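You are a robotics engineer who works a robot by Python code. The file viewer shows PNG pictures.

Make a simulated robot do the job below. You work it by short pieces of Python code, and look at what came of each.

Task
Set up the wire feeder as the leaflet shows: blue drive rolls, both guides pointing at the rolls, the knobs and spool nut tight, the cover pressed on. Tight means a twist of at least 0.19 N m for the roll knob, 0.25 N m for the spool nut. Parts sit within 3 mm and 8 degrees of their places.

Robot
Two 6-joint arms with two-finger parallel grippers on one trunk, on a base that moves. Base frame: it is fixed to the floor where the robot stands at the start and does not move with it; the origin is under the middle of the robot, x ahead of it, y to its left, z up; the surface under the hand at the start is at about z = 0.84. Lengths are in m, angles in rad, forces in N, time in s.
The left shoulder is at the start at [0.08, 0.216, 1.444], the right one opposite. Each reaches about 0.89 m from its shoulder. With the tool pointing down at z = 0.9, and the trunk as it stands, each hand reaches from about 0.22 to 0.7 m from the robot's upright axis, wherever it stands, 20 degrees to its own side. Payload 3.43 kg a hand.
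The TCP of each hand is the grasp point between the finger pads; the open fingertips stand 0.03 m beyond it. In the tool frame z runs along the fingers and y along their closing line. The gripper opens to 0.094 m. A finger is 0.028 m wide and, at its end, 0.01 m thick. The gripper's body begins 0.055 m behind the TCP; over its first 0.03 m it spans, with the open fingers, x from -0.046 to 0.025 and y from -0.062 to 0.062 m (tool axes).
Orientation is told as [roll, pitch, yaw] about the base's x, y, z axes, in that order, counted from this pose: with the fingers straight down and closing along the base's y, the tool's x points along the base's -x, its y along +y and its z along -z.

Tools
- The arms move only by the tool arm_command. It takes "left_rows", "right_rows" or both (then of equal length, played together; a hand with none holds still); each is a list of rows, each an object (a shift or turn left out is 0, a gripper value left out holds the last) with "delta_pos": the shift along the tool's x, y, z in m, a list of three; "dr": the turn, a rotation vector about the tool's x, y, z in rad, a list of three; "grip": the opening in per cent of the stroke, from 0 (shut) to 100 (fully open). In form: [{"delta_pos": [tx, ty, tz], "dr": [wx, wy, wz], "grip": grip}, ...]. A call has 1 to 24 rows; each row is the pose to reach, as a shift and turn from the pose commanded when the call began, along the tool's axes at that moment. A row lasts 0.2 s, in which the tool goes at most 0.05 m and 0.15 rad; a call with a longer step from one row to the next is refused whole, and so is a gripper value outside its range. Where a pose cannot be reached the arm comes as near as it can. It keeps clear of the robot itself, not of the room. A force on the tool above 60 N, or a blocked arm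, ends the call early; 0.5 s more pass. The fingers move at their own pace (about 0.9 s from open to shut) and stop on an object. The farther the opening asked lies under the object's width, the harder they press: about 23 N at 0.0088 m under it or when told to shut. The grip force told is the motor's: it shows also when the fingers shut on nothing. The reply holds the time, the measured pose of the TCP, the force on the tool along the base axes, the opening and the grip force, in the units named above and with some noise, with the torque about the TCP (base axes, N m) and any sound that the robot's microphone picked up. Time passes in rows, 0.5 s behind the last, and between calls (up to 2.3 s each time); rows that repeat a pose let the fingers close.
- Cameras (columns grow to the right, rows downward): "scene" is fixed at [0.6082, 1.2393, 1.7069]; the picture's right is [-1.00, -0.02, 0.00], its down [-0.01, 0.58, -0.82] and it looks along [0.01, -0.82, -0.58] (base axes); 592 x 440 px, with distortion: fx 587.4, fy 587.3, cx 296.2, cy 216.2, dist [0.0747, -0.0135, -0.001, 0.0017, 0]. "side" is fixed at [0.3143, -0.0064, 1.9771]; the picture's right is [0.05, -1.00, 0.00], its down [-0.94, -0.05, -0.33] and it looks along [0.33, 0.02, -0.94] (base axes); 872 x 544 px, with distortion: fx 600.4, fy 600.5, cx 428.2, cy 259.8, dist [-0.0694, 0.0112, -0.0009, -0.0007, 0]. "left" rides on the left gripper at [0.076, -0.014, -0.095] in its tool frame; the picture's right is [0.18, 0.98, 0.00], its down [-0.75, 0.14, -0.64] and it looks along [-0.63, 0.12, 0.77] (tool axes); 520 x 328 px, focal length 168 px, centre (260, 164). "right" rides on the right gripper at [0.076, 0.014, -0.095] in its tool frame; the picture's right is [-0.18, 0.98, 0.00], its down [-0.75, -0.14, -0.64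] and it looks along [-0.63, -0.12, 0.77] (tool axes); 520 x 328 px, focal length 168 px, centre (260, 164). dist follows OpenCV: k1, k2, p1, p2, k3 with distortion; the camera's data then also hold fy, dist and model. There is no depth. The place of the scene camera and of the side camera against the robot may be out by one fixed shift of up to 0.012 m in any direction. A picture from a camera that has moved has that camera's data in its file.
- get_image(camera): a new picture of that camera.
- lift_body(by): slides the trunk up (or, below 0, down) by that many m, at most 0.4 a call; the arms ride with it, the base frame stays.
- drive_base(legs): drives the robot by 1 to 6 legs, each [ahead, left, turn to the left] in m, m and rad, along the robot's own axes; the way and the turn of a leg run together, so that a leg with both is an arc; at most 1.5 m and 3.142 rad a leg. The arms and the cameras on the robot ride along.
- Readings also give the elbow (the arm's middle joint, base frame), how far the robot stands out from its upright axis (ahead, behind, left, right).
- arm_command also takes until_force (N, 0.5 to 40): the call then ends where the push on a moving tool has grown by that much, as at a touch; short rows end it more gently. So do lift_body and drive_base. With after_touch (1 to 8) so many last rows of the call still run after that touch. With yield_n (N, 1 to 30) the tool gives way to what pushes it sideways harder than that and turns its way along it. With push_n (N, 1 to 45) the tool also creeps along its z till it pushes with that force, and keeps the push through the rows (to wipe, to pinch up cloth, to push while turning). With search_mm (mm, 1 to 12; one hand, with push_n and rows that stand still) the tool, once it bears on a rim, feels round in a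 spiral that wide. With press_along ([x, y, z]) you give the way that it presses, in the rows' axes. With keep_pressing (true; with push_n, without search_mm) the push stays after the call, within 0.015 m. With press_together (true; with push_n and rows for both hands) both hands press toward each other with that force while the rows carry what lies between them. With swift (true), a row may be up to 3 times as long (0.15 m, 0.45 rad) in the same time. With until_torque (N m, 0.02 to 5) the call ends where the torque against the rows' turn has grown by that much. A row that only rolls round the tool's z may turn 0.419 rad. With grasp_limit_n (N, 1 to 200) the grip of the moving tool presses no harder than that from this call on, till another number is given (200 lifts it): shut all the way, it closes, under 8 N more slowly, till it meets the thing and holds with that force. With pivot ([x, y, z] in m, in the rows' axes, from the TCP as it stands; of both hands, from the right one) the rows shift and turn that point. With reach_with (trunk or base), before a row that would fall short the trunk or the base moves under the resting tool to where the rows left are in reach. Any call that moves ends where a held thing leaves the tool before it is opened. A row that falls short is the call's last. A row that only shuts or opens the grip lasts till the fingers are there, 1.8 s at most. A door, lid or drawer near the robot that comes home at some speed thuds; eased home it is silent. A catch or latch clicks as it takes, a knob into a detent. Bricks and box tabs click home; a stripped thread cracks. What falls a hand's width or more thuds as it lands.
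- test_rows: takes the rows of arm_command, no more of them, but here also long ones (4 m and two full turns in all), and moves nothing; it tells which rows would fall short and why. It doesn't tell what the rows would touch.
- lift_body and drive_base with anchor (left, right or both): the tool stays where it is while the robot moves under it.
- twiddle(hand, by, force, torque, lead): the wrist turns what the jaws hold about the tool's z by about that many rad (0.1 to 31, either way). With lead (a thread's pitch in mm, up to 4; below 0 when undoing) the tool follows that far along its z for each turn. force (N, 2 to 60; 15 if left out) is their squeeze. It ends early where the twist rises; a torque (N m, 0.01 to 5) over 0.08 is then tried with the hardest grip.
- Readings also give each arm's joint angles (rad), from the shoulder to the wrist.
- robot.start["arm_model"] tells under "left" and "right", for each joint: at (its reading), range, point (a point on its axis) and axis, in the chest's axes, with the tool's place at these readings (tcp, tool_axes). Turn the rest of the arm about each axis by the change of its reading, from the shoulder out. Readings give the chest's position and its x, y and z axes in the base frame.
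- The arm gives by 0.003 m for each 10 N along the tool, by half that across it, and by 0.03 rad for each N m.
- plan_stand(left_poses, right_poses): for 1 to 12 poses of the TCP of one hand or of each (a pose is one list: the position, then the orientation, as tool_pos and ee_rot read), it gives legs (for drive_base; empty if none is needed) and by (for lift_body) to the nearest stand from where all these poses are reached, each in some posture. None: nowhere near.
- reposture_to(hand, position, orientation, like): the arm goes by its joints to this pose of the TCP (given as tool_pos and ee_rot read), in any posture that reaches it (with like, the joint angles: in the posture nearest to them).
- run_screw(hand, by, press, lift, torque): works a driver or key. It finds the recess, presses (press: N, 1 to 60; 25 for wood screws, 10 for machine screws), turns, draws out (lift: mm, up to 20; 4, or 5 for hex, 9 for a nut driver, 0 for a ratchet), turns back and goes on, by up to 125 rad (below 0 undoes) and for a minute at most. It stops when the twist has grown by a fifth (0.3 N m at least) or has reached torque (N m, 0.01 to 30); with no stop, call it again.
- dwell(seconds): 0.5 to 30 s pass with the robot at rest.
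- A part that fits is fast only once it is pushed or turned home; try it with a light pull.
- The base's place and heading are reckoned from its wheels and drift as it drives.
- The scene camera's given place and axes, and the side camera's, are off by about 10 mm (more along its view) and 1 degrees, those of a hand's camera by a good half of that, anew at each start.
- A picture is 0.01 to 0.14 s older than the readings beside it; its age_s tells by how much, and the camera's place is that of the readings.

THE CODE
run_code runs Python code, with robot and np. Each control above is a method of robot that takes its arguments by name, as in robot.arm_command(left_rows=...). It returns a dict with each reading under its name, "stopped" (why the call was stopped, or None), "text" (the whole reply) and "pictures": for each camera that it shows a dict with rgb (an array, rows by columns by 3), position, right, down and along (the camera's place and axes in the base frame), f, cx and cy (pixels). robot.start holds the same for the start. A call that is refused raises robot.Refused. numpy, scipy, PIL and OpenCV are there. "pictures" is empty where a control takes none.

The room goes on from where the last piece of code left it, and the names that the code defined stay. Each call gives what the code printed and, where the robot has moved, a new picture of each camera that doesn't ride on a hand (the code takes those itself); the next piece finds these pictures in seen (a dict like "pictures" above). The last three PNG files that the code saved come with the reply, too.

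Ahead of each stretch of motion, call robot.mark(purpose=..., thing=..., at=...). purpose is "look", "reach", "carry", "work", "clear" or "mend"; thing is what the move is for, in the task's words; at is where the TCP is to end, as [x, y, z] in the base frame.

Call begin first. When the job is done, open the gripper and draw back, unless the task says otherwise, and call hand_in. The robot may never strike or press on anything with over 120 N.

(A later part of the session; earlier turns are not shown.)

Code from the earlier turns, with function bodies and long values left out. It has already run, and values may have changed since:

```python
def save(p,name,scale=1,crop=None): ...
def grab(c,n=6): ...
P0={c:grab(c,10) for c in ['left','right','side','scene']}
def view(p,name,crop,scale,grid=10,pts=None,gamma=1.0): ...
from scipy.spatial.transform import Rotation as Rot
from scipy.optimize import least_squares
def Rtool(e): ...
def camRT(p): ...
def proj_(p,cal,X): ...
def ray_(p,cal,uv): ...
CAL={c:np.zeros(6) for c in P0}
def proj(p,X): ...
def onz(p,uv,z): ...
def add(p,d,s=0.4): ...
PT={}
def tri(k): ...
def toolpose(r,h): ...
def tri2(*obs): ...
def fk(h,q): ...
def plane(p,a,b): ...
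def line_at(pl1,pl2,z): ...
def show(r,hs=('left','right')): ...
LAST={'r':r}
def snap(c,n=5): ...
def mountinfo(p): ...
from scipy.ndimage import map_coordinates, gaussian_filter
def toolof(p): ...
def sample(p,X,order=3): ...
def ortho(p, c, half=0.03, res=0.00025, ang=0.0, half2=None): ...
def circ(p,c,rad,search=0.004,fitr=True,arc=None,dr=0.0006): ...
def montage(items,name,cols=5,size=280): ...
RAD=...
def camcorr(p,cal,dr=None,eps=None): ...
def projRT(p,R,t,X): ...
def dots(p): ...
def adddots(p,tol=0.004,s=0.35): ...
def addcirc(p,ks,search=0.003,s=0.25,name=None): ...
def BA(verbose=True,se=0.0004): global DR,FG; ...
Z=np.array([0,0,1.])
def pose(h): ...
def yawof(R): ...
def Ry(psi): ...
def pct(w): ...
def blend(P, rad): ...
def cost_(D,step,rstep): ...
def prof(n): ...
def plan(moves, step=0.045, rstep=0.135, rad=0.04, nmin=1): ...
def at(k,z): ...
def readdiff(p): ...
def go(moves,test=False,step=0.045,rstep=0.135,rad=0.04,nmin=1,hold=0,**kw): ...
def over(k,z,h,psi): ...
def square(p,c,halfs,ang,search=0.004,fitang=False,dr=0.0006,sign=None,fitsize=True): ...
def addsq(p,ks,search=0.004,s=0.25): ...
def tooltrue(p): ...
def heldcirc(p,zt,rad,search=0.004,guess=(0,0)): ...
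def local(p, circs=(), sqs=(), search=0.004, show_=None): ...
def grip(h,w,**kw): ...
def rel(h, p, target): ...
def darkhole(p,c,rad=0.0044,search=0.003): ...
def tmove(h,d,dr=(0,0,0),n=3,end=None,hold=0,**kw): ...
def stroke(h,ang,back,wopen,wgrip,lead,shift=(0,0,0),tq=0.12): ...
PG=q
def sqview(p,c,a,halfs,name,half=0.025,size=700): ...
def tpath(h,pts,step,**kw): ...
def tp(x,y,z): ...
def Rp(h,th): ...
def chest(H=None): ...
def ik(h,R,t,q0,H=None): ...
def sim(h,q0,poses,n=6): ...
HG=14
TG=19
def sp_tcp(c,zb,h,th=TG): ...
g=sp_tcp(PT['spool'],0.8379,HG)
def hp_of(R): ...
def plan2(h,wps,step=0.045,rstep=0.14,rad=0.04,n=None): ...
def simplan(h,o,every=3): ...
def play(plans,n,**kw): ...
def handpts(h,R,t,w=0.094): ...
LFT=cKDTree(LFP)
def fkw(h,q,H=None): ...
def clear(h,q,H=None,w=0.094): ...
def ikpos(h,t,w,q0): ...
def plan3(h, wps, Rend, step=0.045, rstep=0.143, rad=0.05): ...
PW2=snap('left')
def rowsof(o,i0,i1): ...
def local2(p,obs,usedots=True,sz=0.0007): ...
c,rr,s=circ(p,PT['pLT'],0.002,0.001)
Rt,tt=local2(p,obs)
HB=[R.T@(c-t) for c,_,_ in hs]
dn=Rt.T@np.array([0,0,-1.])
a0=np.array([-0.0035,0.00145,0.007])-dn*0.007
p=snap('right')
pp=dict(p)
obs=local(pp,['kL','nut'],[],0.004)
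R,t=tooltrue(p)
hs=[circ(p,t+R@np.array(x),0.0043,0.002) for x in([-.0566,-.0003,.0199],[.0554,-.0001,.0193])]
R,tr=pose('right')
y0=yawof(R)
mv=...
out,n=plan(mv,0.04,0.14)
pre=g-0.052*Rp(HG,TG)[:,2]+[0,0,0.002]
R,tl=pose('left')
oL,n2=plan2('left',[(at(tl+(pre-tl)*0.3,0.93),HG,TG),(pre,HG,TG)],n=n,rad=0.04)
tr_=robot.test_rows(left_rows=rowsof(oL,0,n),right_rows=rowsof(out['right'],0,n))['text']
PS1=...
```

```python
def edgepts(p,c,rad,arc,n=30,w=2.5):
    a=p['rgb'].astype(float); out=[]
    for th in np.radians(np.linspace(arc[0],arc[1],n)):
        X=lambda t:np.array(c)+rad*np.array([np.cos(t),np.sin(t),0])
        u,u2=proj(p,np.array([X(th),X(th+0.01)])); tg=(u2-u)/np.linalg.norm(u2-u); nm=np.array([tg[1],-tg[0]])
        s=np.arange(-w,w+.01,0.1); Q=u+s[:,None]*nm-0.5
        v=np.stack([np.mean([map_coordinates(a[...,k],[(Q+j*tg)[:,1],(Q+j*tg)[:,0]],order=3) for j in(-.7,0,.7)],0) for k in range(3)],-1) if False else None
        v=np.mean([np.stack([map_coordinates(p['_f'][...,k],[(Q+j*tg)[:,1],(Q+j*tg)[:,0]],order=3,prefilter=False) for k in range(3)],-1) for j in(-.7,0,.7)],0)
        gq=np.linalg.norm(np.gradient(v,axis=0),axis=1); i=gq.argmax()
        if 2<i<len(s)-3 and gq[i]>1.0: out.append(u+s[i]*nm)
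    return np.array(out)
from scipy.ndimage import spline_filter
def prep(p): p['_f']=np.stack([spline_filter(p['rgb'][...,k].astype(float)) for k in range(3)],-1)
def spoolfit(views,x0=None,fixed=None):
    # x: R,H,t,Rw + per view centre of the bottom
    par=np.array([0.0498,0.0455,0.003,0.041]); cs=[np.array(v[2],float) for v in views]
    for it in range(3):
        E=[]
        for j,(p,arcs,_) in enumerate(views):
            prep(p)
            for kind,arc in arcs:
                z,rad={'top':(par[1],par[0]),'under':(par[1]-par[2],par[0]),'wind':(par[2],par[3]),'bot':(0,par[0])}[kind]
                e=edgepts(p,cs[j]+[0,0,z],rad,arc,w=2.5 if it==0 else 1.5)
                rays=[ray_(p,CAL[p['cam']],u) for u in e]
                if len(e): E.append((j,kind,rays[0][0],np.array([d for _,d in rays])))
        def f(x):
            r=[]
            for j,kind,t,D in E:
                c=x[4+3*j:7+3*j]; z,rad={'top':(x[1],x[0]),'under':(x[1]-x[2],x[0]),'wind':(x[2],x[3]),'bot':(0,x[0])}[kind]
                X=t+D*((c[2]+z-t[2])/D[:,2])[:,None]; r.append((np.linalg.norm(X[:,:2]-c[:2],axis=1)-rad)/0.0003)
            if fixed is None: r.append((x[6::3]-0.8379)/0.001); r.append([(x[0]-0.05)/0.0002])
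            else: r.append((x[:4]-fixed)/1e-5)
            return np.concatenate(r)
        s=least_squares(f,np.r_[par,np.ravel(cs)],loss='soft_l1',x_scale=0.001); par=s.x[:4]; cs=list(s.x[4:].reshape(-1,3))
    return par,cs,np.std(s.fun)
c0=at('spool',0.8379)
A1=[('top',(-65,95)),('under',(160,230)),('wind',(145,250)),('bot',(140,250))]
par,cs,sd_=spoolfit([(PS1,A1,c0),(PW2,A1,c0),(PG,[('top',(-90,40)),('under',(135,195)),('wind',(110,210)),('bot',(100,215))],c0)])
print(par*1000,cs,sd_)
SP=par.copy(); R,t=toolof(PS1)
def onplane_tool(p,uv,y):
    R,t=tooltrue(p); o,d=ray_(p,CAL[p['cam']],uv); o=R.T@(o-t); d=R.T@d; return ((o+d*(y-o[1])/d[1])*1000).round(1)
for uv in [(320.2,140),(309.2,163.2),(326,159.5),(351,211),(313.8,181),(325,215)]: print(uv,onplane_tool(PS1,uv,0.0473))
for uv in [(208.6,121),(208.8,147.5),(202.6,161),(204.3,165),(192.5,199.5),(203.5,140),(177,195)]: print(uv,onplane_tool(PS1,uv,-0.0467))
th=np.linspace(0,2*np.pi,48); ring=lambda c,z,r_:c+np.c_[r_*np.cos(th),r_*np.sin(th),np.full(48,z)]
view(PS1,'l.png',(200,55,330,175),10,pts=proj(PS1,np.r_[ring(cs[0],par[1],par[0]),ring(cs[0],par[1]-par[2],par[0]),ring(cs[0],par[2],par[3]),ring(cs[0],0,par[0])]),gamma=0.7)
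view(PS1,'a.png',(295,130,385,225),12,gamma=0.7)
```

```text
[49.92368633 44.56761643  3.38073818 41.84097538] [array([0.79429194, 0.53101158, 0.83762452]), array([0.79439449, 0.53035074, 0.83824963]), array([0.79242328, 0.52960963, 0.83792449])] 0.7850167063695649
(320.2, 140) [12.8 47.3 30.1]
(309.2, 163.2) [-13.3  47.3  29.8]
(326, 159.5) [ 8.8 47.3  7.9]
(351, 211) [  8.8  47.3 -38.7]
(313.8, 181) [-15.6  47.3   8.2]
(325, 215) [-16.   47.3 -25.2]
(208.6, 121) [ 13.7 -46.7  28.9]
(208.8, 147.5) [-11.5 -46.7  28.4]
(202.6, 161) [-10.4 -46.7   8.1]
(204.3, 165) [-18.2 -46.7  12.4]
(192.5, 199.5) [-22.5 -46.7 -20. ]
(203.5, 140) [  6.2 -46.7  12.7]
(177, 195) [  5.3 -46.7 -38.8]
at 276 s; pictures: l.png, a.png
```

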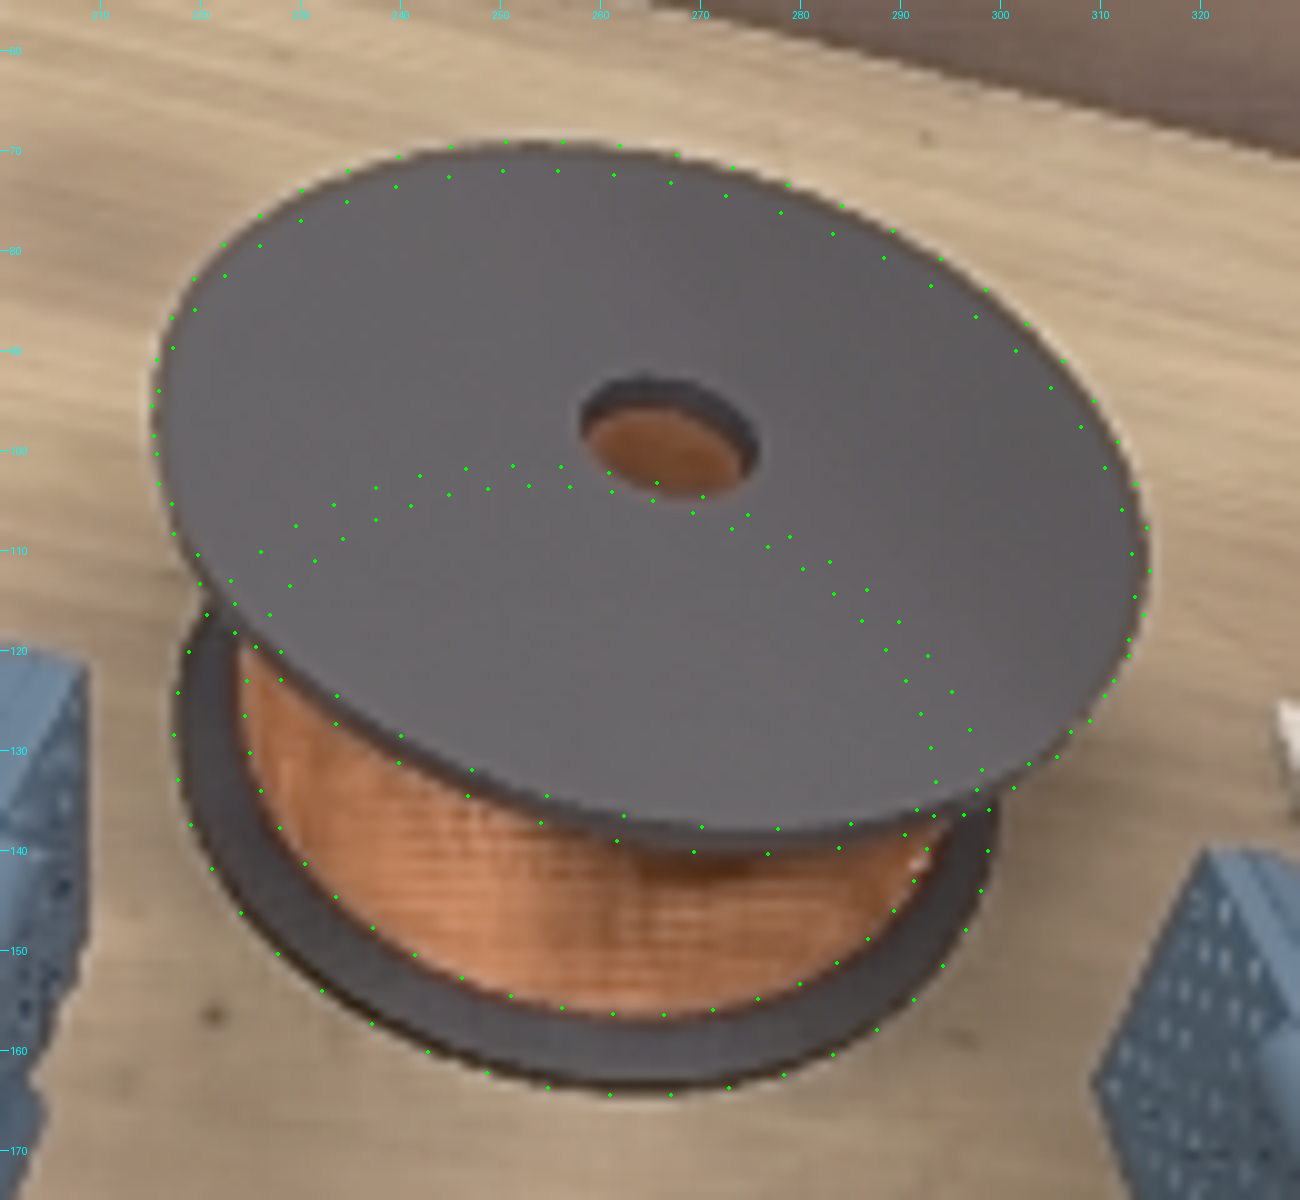

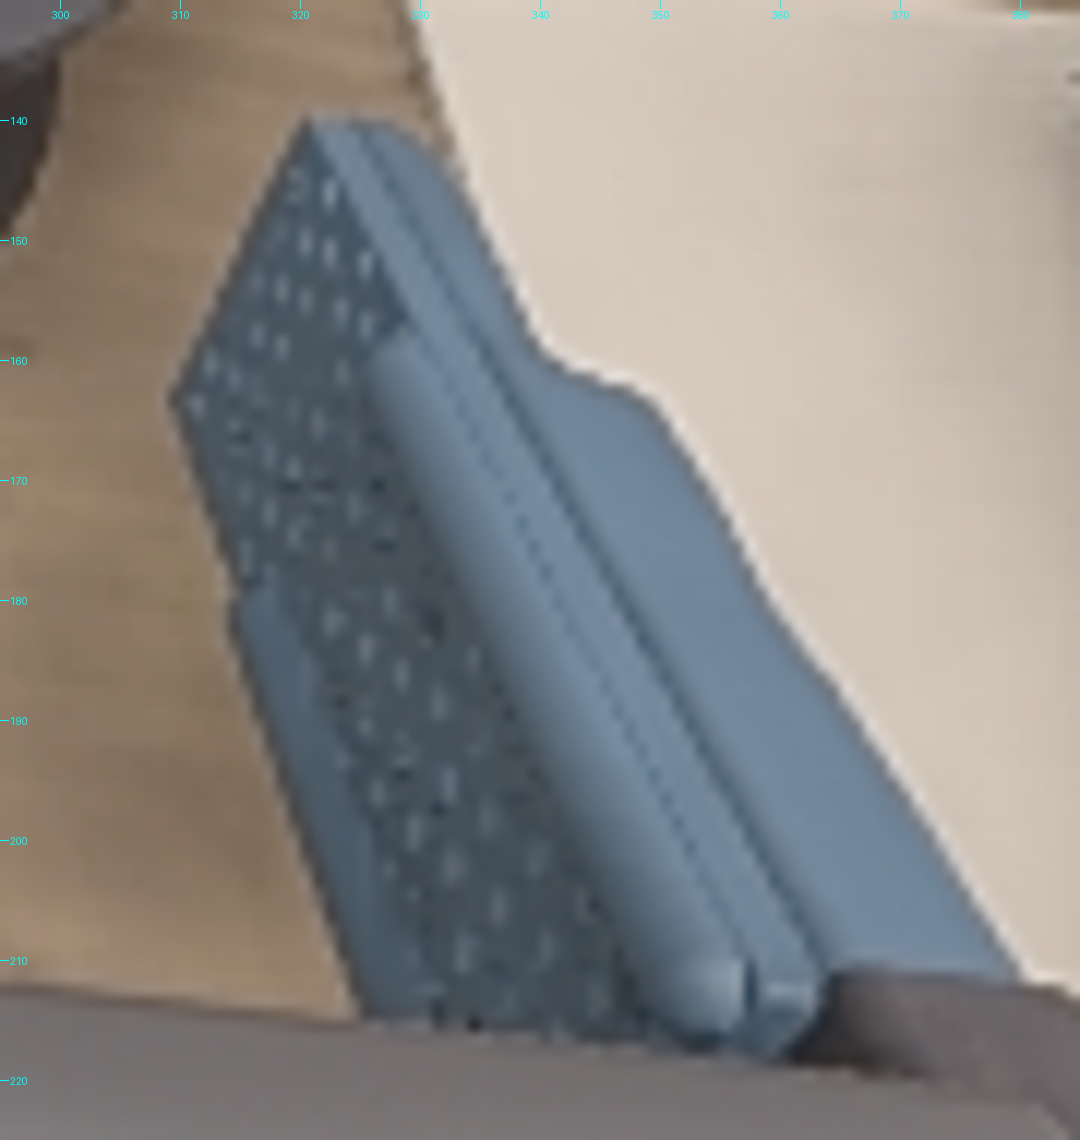

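```python
def sp_report(p,c):
    R,t=tooltrue(p); h,th=hp_of(R); e=np.array([np.cos(np.radians(h)),np.sin(np.radians(h)),0])
    for sy in(-1,1):
        up=t+R@[0.0135,sy*0.042,0.03]; lo=t+R@[-0.0135,sy*0.042,0.03]; a=(up-c)@e
        print('a %.1f lower gap %.1f upper gap %.1f'%(a*1000,(lo[2]-c[2]-0.003)*1000,(c[2]+0.042-(up[2]+(a+0.0285)*np.tan(np.radians(th))))*1000))
    print('box %.1f lateral %.1f pitch %.1f'%(((t+R@[-0.046,0,-0.059])[2]-c[2])*1000,(R.T@(c-t))[1]*1000,th))
R,t=toolof(PS1); Rg=Rp(13.8,19.5); e=np.array([np.cos(np.radians(13.8)),np.sin(np.radians(13.8)),0])
tg=cs[0]+[0,0,0.0168]-0.0005*e-0.03*Rg[:,2]-0.0004*Rg[:,1]
dr=Rot.from_matrix(R.T@Rg).as_rotvec(); ax=np.cos(np.radians(16))*e-np.sin(np.radians(16))*Z
rows=[dict(delta_pos=(R.T@(tg-ax*s-t)).tolist(),dr=dr.tolist()) for s in (0.045,0.038,0.031,0.025,0.020,0.015,0.010,0.005,0)]
print(np.round([x['delta_pos'] for x in rows],4),dr)
tr_=robot.test_rows(left_rows=rows)['text']; print(tr_)
robot.mark(purpose='reach',thing='spool',at=tg.tolist())
if 'every row' in tr_:
    r=robot.arm_command(left_rows=rows,until_force=3); LAST['r']=r; show(r,('left',))
    q=snap('left',8); PS2=q
    R,t=toolof(q); guess=t+0.03*R[:,2]+0.0005*e-[0,0,0.0168]
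    _,c2,sd_=spoolfit([(q,[('top',(-60,90)),('under',(165,222))],guess)],fixed=SP); print(c2,sd_); sp_report(q,c2[0])
    view(q,'l.png',(160,70,370,220),7,pts=proj(q,np.r_[ring(c2[0],SP[1],SP[0]),ring(c2[0],SP[1]-SP[2],SP[0]),ring(c2[0],0,SP[0])]),gamma=0.7)
    view(snap('scene'),'a.png',(165,300,305,410),10)
```

```text
[[-0.0042 -0.0008  0.0092]
 [-0.0039 -0.0008  0.0162]
 [-0.0035 -0.0008  0.0232]
 [-0.0032 -0.0008  0.0291]
 [-0.003  -0.0008  0.0341]
 [-0.0028 -0.0008  0.0391]
 [-0.0025 -0.0008  0.0441]
 [-0.0023 -0.0008  0.0491]
 [-0.002  -0.0007  0.0541]] [-0.00081175 -0.01200364 -0.00158178]
every row is in reach
time: 278.9 | left_tool_pos: [0.7595, 0.523, 0.8665] | left_ee_rot: [0.017, 1.234, -2.884] | left_contact_force: [-0.5, 0.9, 0.9] | left_ft_torque: [-0.04, 0.0, -0.03] | left_width: 0.0939 | left_finger_force: 0.0 | left_joint angles: [0.75, 0.389, 0.0, 0.634, 1.723, -0.663, 1.114] | left joints allow a turn about the tool's z of: [4.014, -1.92] | trunk travel left (down, up): [-0.784, 0.056] | robot x, y, heading: [0.2812, -0.0946, 0.193] | chest position: [0.2845, -0.0914, 1.4537] | stopped in row 9 (left hand): the force on the tool changed by as much as was asked; the commanded pose now lies on the row's line, as far along as the tool got
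[array([0.78901786, 0.53176679, 0.84084992])] 1.589364488825781
a 3.1 lower gap -0.8 upper gap 3.2
a 3.1 lower gap -0.4 upper gap 2.8
box 1.3 lateral 0.4 pitch 19.4
at 279 s; pictures: scene, side, l.png, a.png
```

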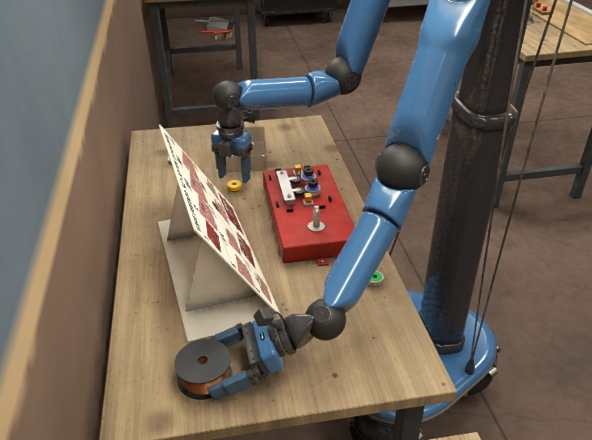

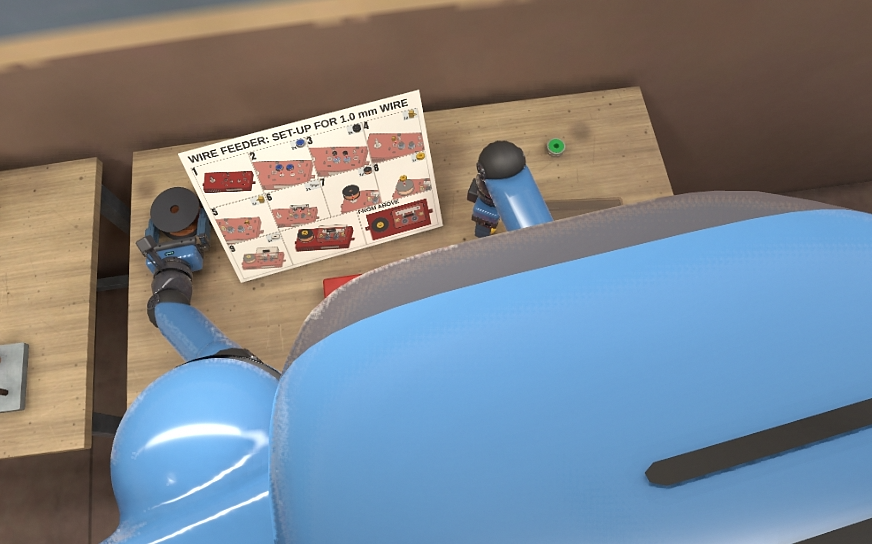

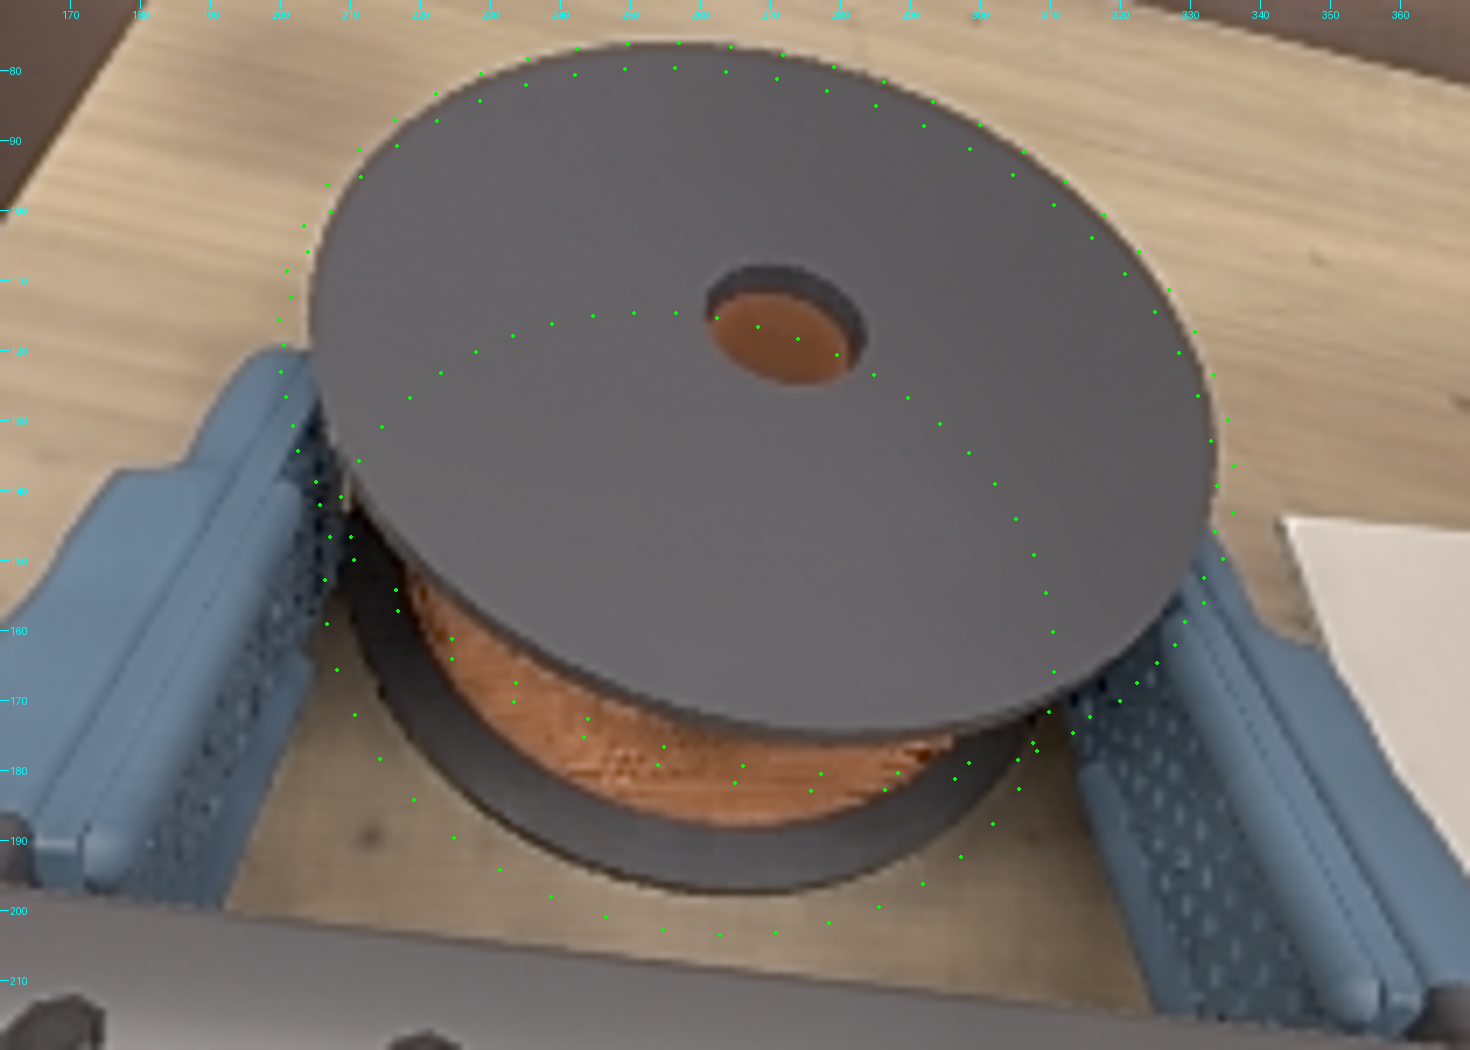

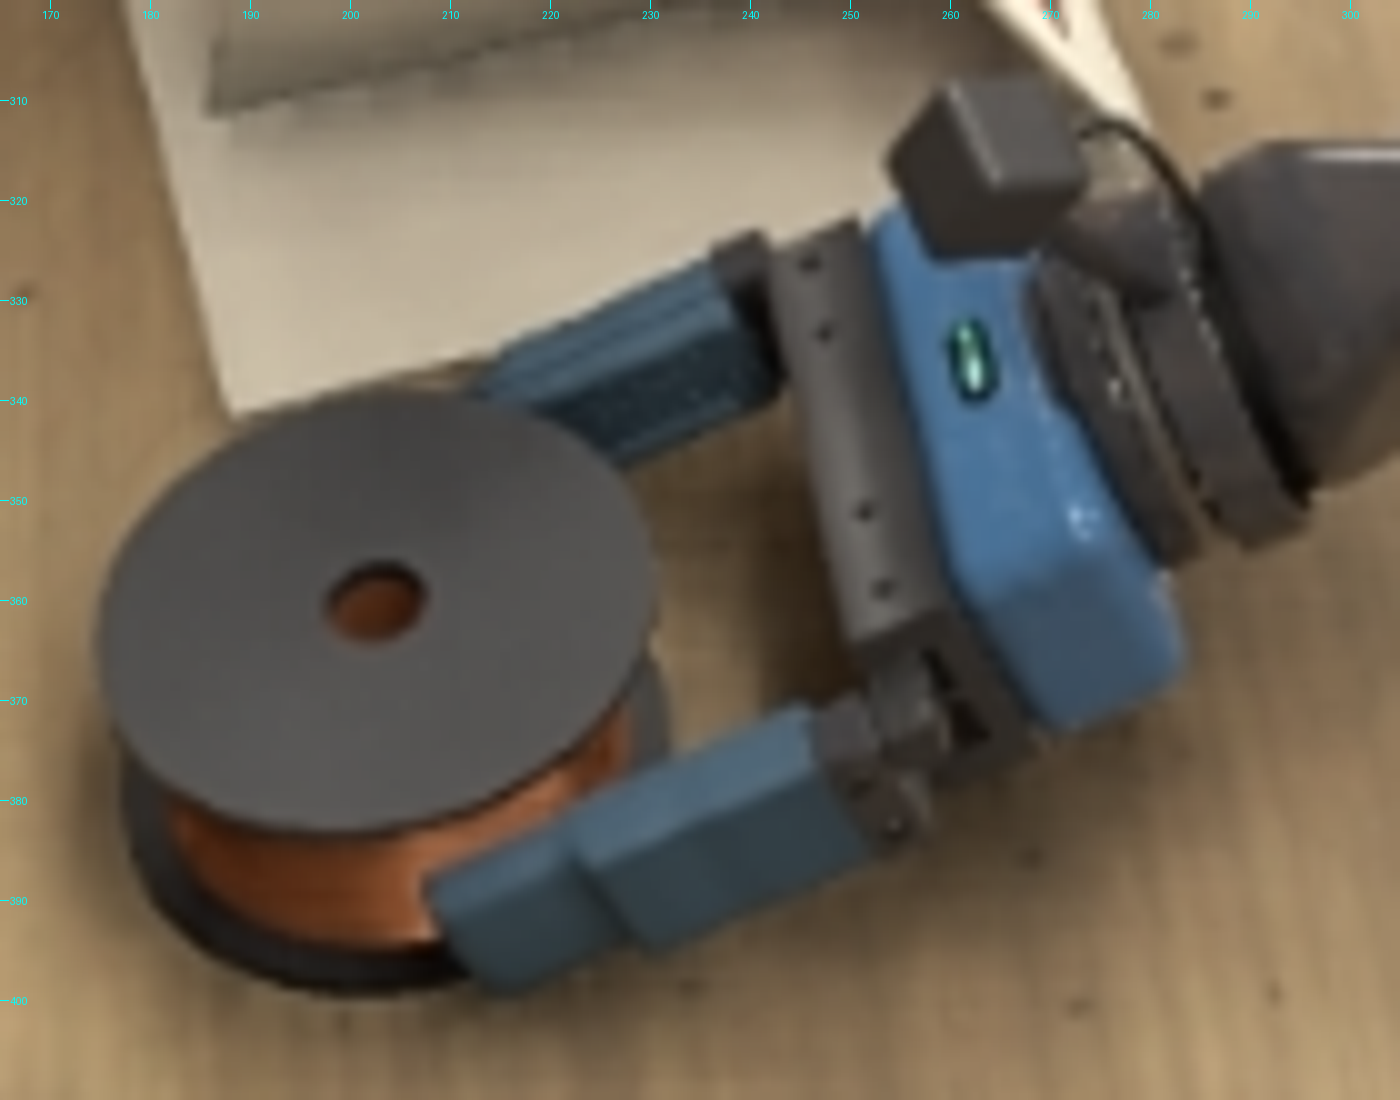

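```python
guess=onz(q,(272.2,116),0.8379+SP[1])-[0,0,SP[1]]; print(guess)
_,c2,sd_=spoolfit([(q,[('top',(-60,90)),('under',(165,232)),('wind',(160,230)),('bot',(145,235))],guess)],fixed=SP); print(c2,sd_); sp_report(q,c2[0])
print(tooltrue(q)[1],hp_of(tooltrue(q)[0]),np.degrees(tooltrue(q)[0][2,1]))
view(q,'l.png',(160,70,370,220),7,pts=proj(q,np.r_[ring(c2[0],SP[1],SP[0]),ring(c2[0],SP[1]-SP[2],SP[0]),ring(c2[0],0,SP[0])]),gamma=0.7)
```

```text
[0.79474085 0.53229385 0.8379    ]
[array([0.79493306, 0.53219021, 0.83758766])] 0.5420782791285439
a -2.7 lower gap 2.5 upper gap 2.0
a -2.7 lower gap 2.8 upper gap 1.6
box 4.5 lateral 1.4 pitch 19.4
[0.76008894 0.52518201 0.86594696] (np.float64(13.829651446746963), np.float64(19.375192094599875)) 0.23976226109026322
at 279 s; pictures: l.png
```

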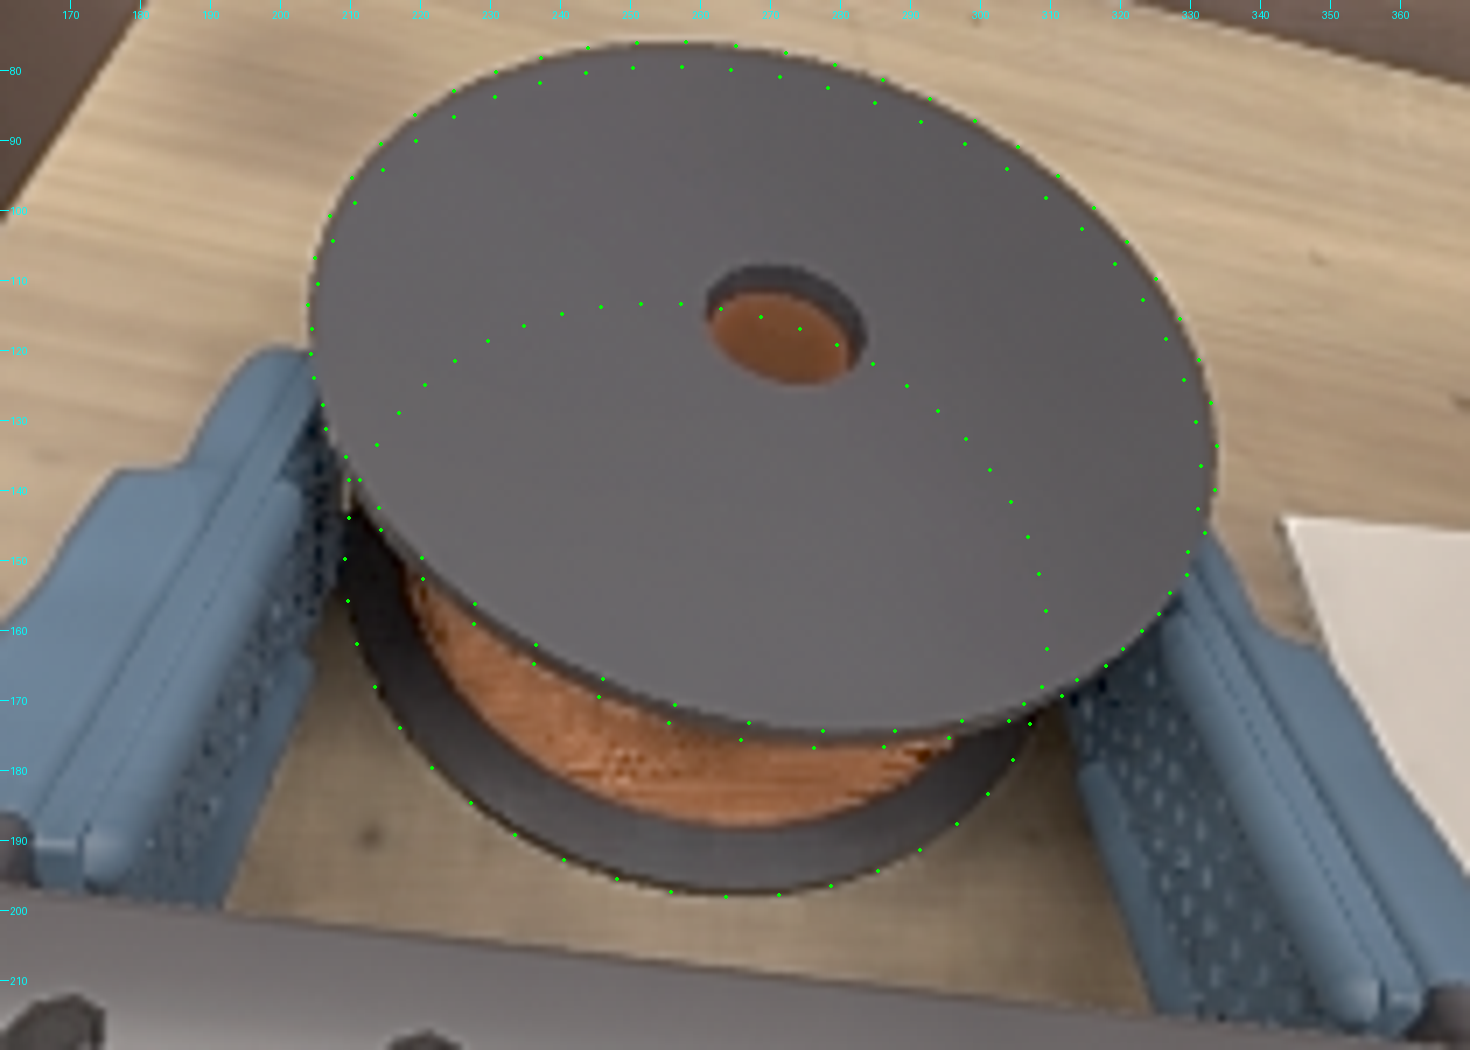

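```python
def blob(p,uv,w=4):
    g=p['rgb'].astype(float).mean(2); x,y=int(uv[0]),int(uv[1]); gw=g[y-w:y+w+1,x-w:x+w+1]; m=np.median(gw); qq=np.clip(m-gw-0.3*(m-gw.min()),0,None); yy,xx=np.mgrid[-w:w+1,-w:w+1]
    return np.array([x+.5+(qq*xx).sum()/qq.sum(),y+.5+(qq*yy).sum()/qq.sum()])
d1=onz(PS1,blob(PS1,(221.3,156.5)),cs[0][2]); d2=onz(PS2,blob(PS2,(213,189.3)),c2[0][2])
print('spool-dot',((cs[0]-d1)*1000).round(1),((c2[0]-d2)*1000).round(1))
s2=snap('scene',12)
for im_ in (P0['scene'],s2): print(circ(im_,PT['spool'],0.0498,0.002,arc=(-100,100))[:2],circ(im_,PT['spool'],0.009,0.002)[:2])
R,t=tooltrue(q); t=t-[0,0,c2[0][2]-0.8379]
hp=handpts('left',R,t); print('leaflet',LFT.query(hp)[0].min(), 'lowest',hp[hp[:,2].argsort()[:6]].round(4))
print(LAST['r']['left_elbow'],clear('left',np.array(LAST['r']['left_joint angles'])))
view(s2,'a.png',(220,230,400,400),7)
```

```text
spool-dot [ 54.6 -25.4   0. ] [ 55.3 -25.4   0. ]
(array([0.79077948, 0.5310313 , 0.8834    ]), np.float64(0.05039963171612521)) (array([0.79159867, 0.53114282, 0.8834    ]), np.float64(0.008983717743394116))
(array([0.79149468, 0.53097342, 0.8834    ]), np.float64(0.05056381732852533)) (array([0.79225822, 0.53127968, 0.8834    ]), np.float64(0.00894474599724045))
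leaflet 0.04781015357097974 lowest [[0.6867 0.5225 0.8427]
 [0.6939 0.4933 0.8428]
 [0.7683 0.5909 0.8428]
 [0.7979 0.4705 0.8434]
 [0.7408 0.5842 0.8528]
 [0.7704 0.4638 0.8533]]
[0.4227, 0.2744, 1.1289] (array([0.76 , 0.523, 0.868]), 'leaf hand', np.float64(0.046), 'arm', np.float64(0.067), 'low', array([0.687, 0.521, 0.844]))
at 279 s; pictures: a.png
```

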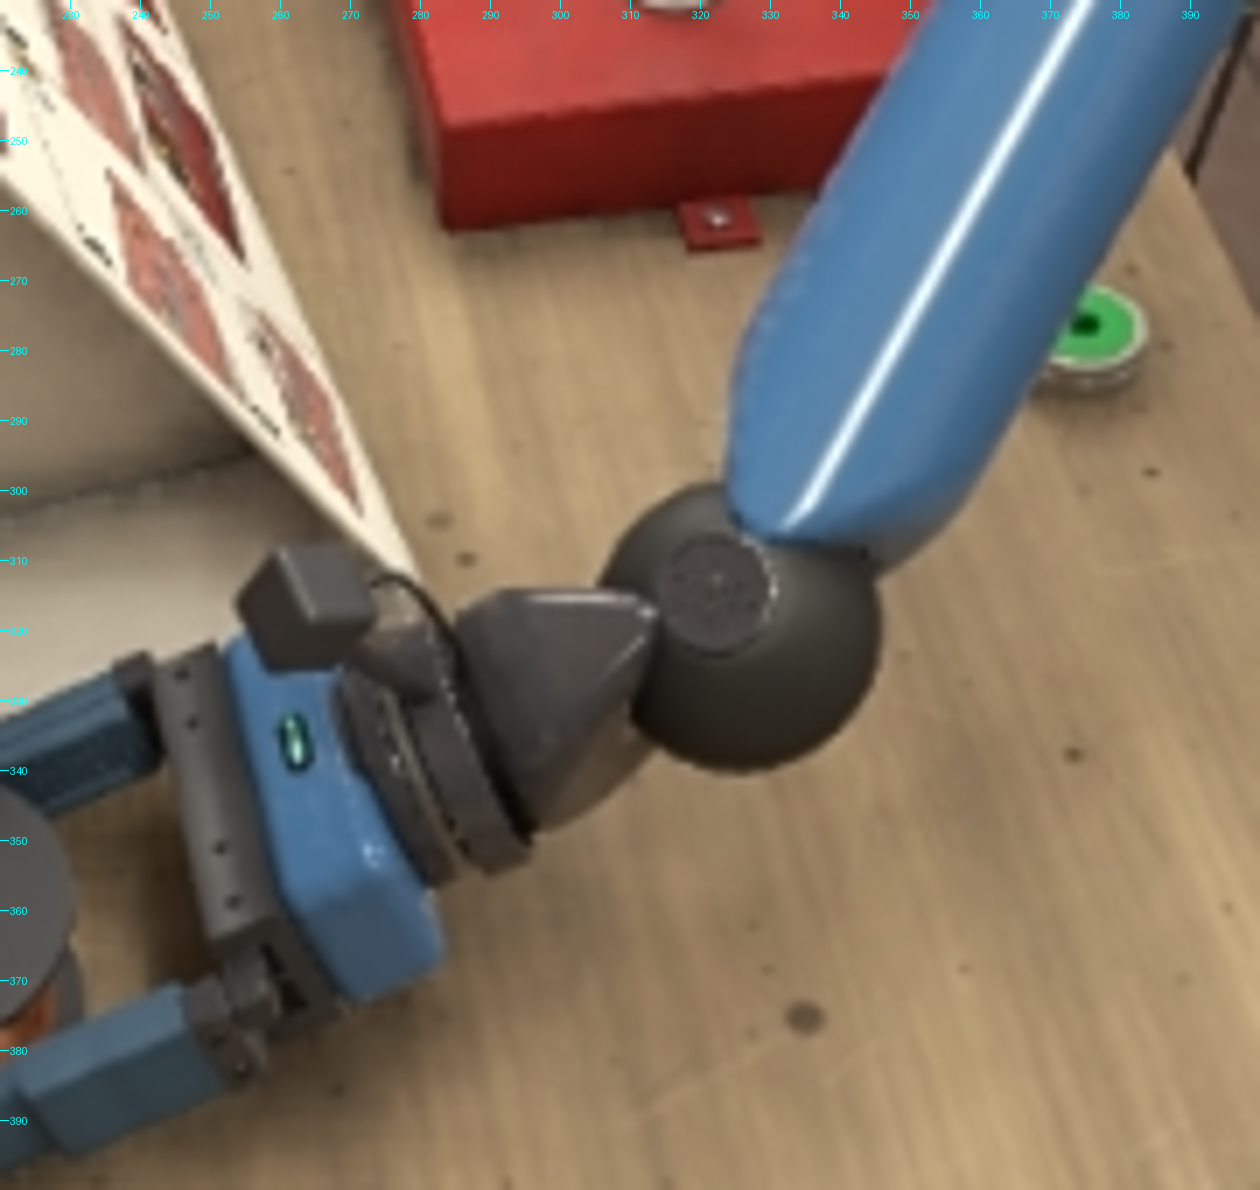

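```python
R,t=tooltrue(PS2)
d=R.T@(e*0.0035+Z*0.0004)+[0,0.001,0]
rows=[dict(delta_pos=(R.T@(Z*0.0004)+[0,0.001,0]+R.T@e*s).tolist()) for s in (0,0.001,0.002,0.003,0.0038,0.0038,0.0038)]
r=robot.arm_command(left_rows=rows,until_force=3); LAST['r']=r; show(r,('left',))
q=snap('left',8); PS3=q
def spool_here(q,bore,arcs=[('top',(-74,76)),('under',(151,218)),('wind',(146,216)),('bot',(131,221))]):
    R,t=tooltrue(q); h,_=hp_of(R)
    guess=onz(q,bore,t[2]-0.028+SP[1])-[0,0,SP[1]]
    _,c,sd_=spoolfit([(q,[(k,(a[0]+h,a[1]+h)) for k,a in arcs],guess)],fixed=SP); print('fit',c[0],round(sd_,2)); sp_report(q,c[0])
    view(q,'l.png',(160,70,370,220),7,pts=proj(q,np.r_[ring(c[0],SP[1],SP[0]),ring(c[0],SP[1]-SP[2],SP[0]),ring(c[0],0,SP[0])]),gamma=0.7)
    return c[0]
c3=spool_here(q,(271,118))
d3=onz(q,blob(q,proj(q,d2)[0]),c3[2]); print('spool-dot',((c3-d3)*1000).round(1))
```

```text
time: 280.4 | left_tool_pos: [0.7623, 0.5239, 0.8655] | left_ee_rot: [0.013, 1.236, -2.885] | left_contact_force: [-2.4, 1.9, 1.8] | left_ft_torque: [0.0, -0.03, 0.09] | left_width: 0.0939 | left_finger_force: 0.0 | left_joint angles: [0.745, 0.389, 0.0, 0.634, 1.726, -0.656, 1.11] | left joints allow a turn about the tool's z of: [4.014, -1.745] | trunk travel left (down, up): [-0.784, 0.056] | robot x, y, heading: [0.2811, -0.0946, 0.193] | chest position: [0.284, -0.0909, 1.4519] | stopped in row 5 (left hand): the force on the tool changed by as much as was asked; the commanded pose now lies on the row's line, as far along as the tool got
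fit [0.79540456 0.5315266  0.83743016] 0.5
a -1.9 lower gap 2.6 upper gap 1.6
a -1.9 lower gap 2.9 upper gap 1.3
box 4.6 lateral 1.7 pitch 19.3
spool-dot [ 55.6 -25.5   0. ]
at 280 s; pictures: scene, side, l.png
```

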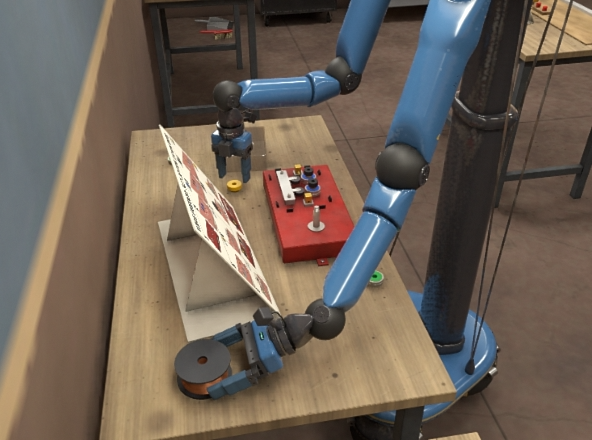

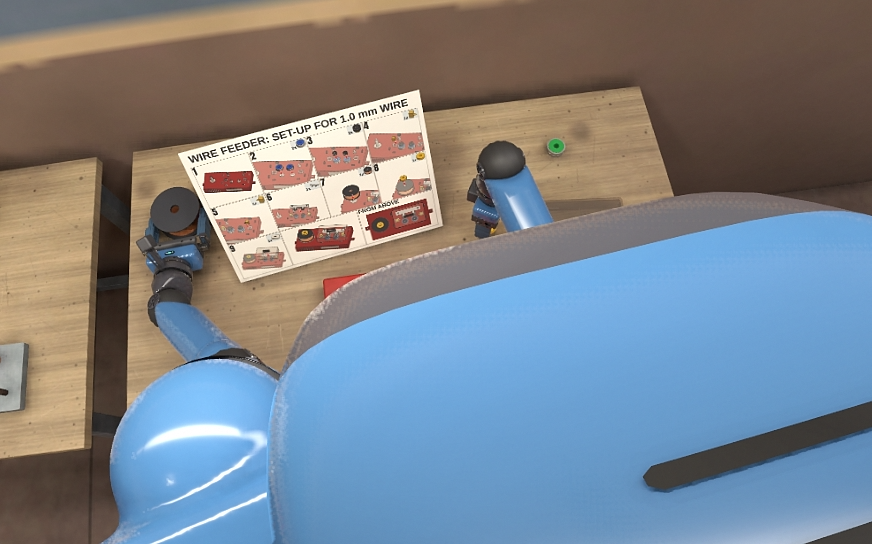

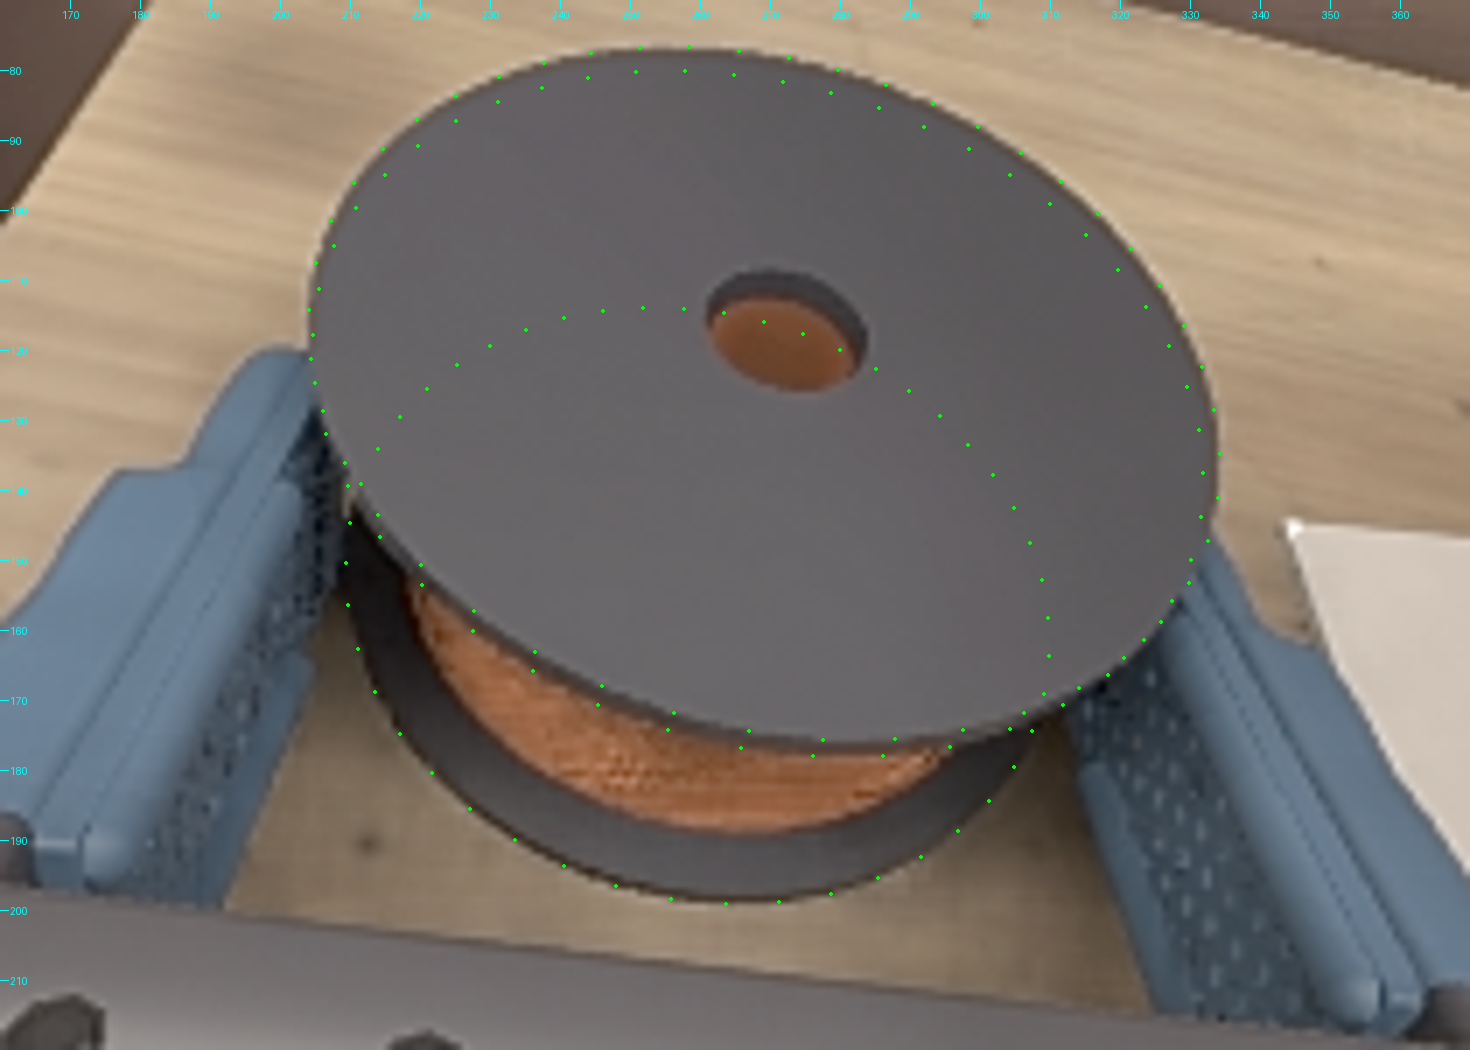

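```python
Fs=[];Ts=[]
for i in range(4):
    r=robot.dwell(seconds=0.5); LAST['r']=r; Fs.append(r.get('left_mean force',r['left_contact_force'])); Ts.append(r['left_ft_torque'])
B=np.array([e,np.cross(Z,e),Z]); print(np.array(Fs)@B.T, np.array(Ts)@B.T, sep='\n'); print(B@np.mean(Fs,0),B@np.mean(Ts,0))
```

```text
[[-0.81232635  2.31046011  2.01      ]
 [-0.87399977  2.56244501  1.54      ]
 [-0.94623982  2.43602755  2.08      ]
 [-0.78353233  2.38576551  2.02      ]]
[[ 0.05332738  0.00749601  0.06      ]
 [ 0.          0.          0.13      ]
 [ 0.00494067 -0.02180802  0.09      ]
 [ 0.00732601 -0.01209668  0.07      ]]
[-0.85402457  2.42367454  1.9125    ] [ 0.01639852 -0.00660217  0.0875    ]
at 282 s; pictures: scene, side
```

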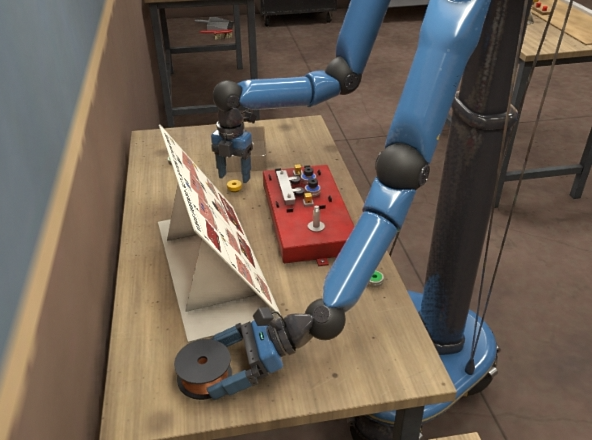

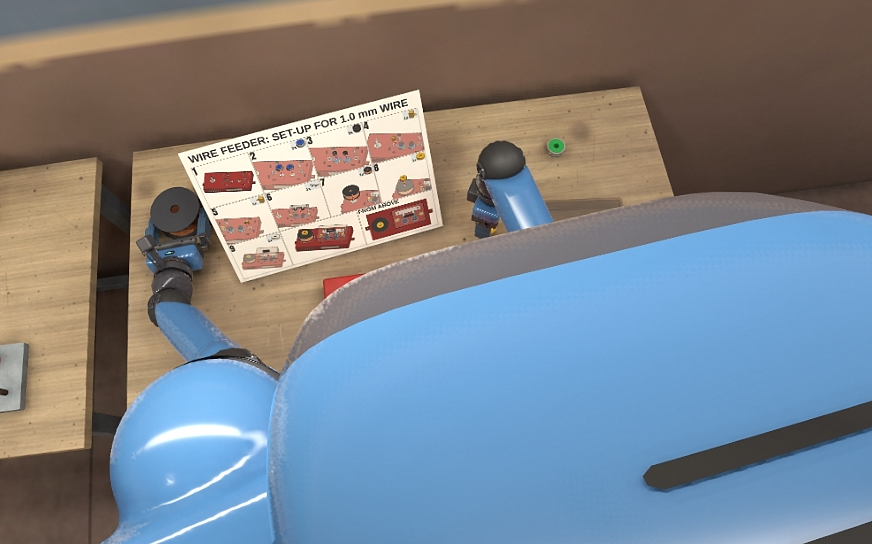

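```python
R,t=tooltrue(PS3)
d1_=(R.T@(Z*0.0011)).tolist(); d2_=(R.T@(Z*0.0011+e*0.001)).tolist()
r=robot.arm_command(left_rows=[dict(delta_pos=d1_),dict(delta_pos=d2_),dict(delta_pos=d2_,grip=0)]); LAST['r']=r; show(r,('left',))
q=snap('left',8); PS4=q; c4=spool_here(q,(271,118))
d4=onz(q,blob(q,proj(q,d2)[0]),c4[2]); print('spool-dot',((c4-d4)*1000).round(1))
view(snap('scene',8),'a.png',(165,300,305,410),10)
```

```text
time: 284.0 | left_tool_pos: [0.7614, 0.5238, 0.8675] | left_ee_rot: [0.007, 1.232, -2.892] | left_contact_force: [-0.1, 0.6, 1.3] | left_ft_torque: [-0.01, -0.03, -0.03] | left_width: 0.0831 | left_finger_force: 23.2 | left_joint angles: [0.742, 0.386, 0.0, 0.646, 1.716, -0.654, 1.124] | left joints allow a turn about the tool's z of: [4.014, -1.745] | trunk travel left (down, up): [-0.784, 0.056] | robot x, y, heading: [0.2811, -0.0946, 0.193] | chest position: [0.2843, -0.0912, 1.4519]
fit [0.79539271 0.5310389  0.83814793] 0.69
a -0.3 lower gap 4.2 upper gap -0.6
a -0.3 lower gap 4.4 upper gap -0.8
box 6.2 lateral 0.7 pitch 19.4
spool-dot [ 55.6 -25.8   0. ]
at 284 s; pictures: scene, side, l.png, a.png
```

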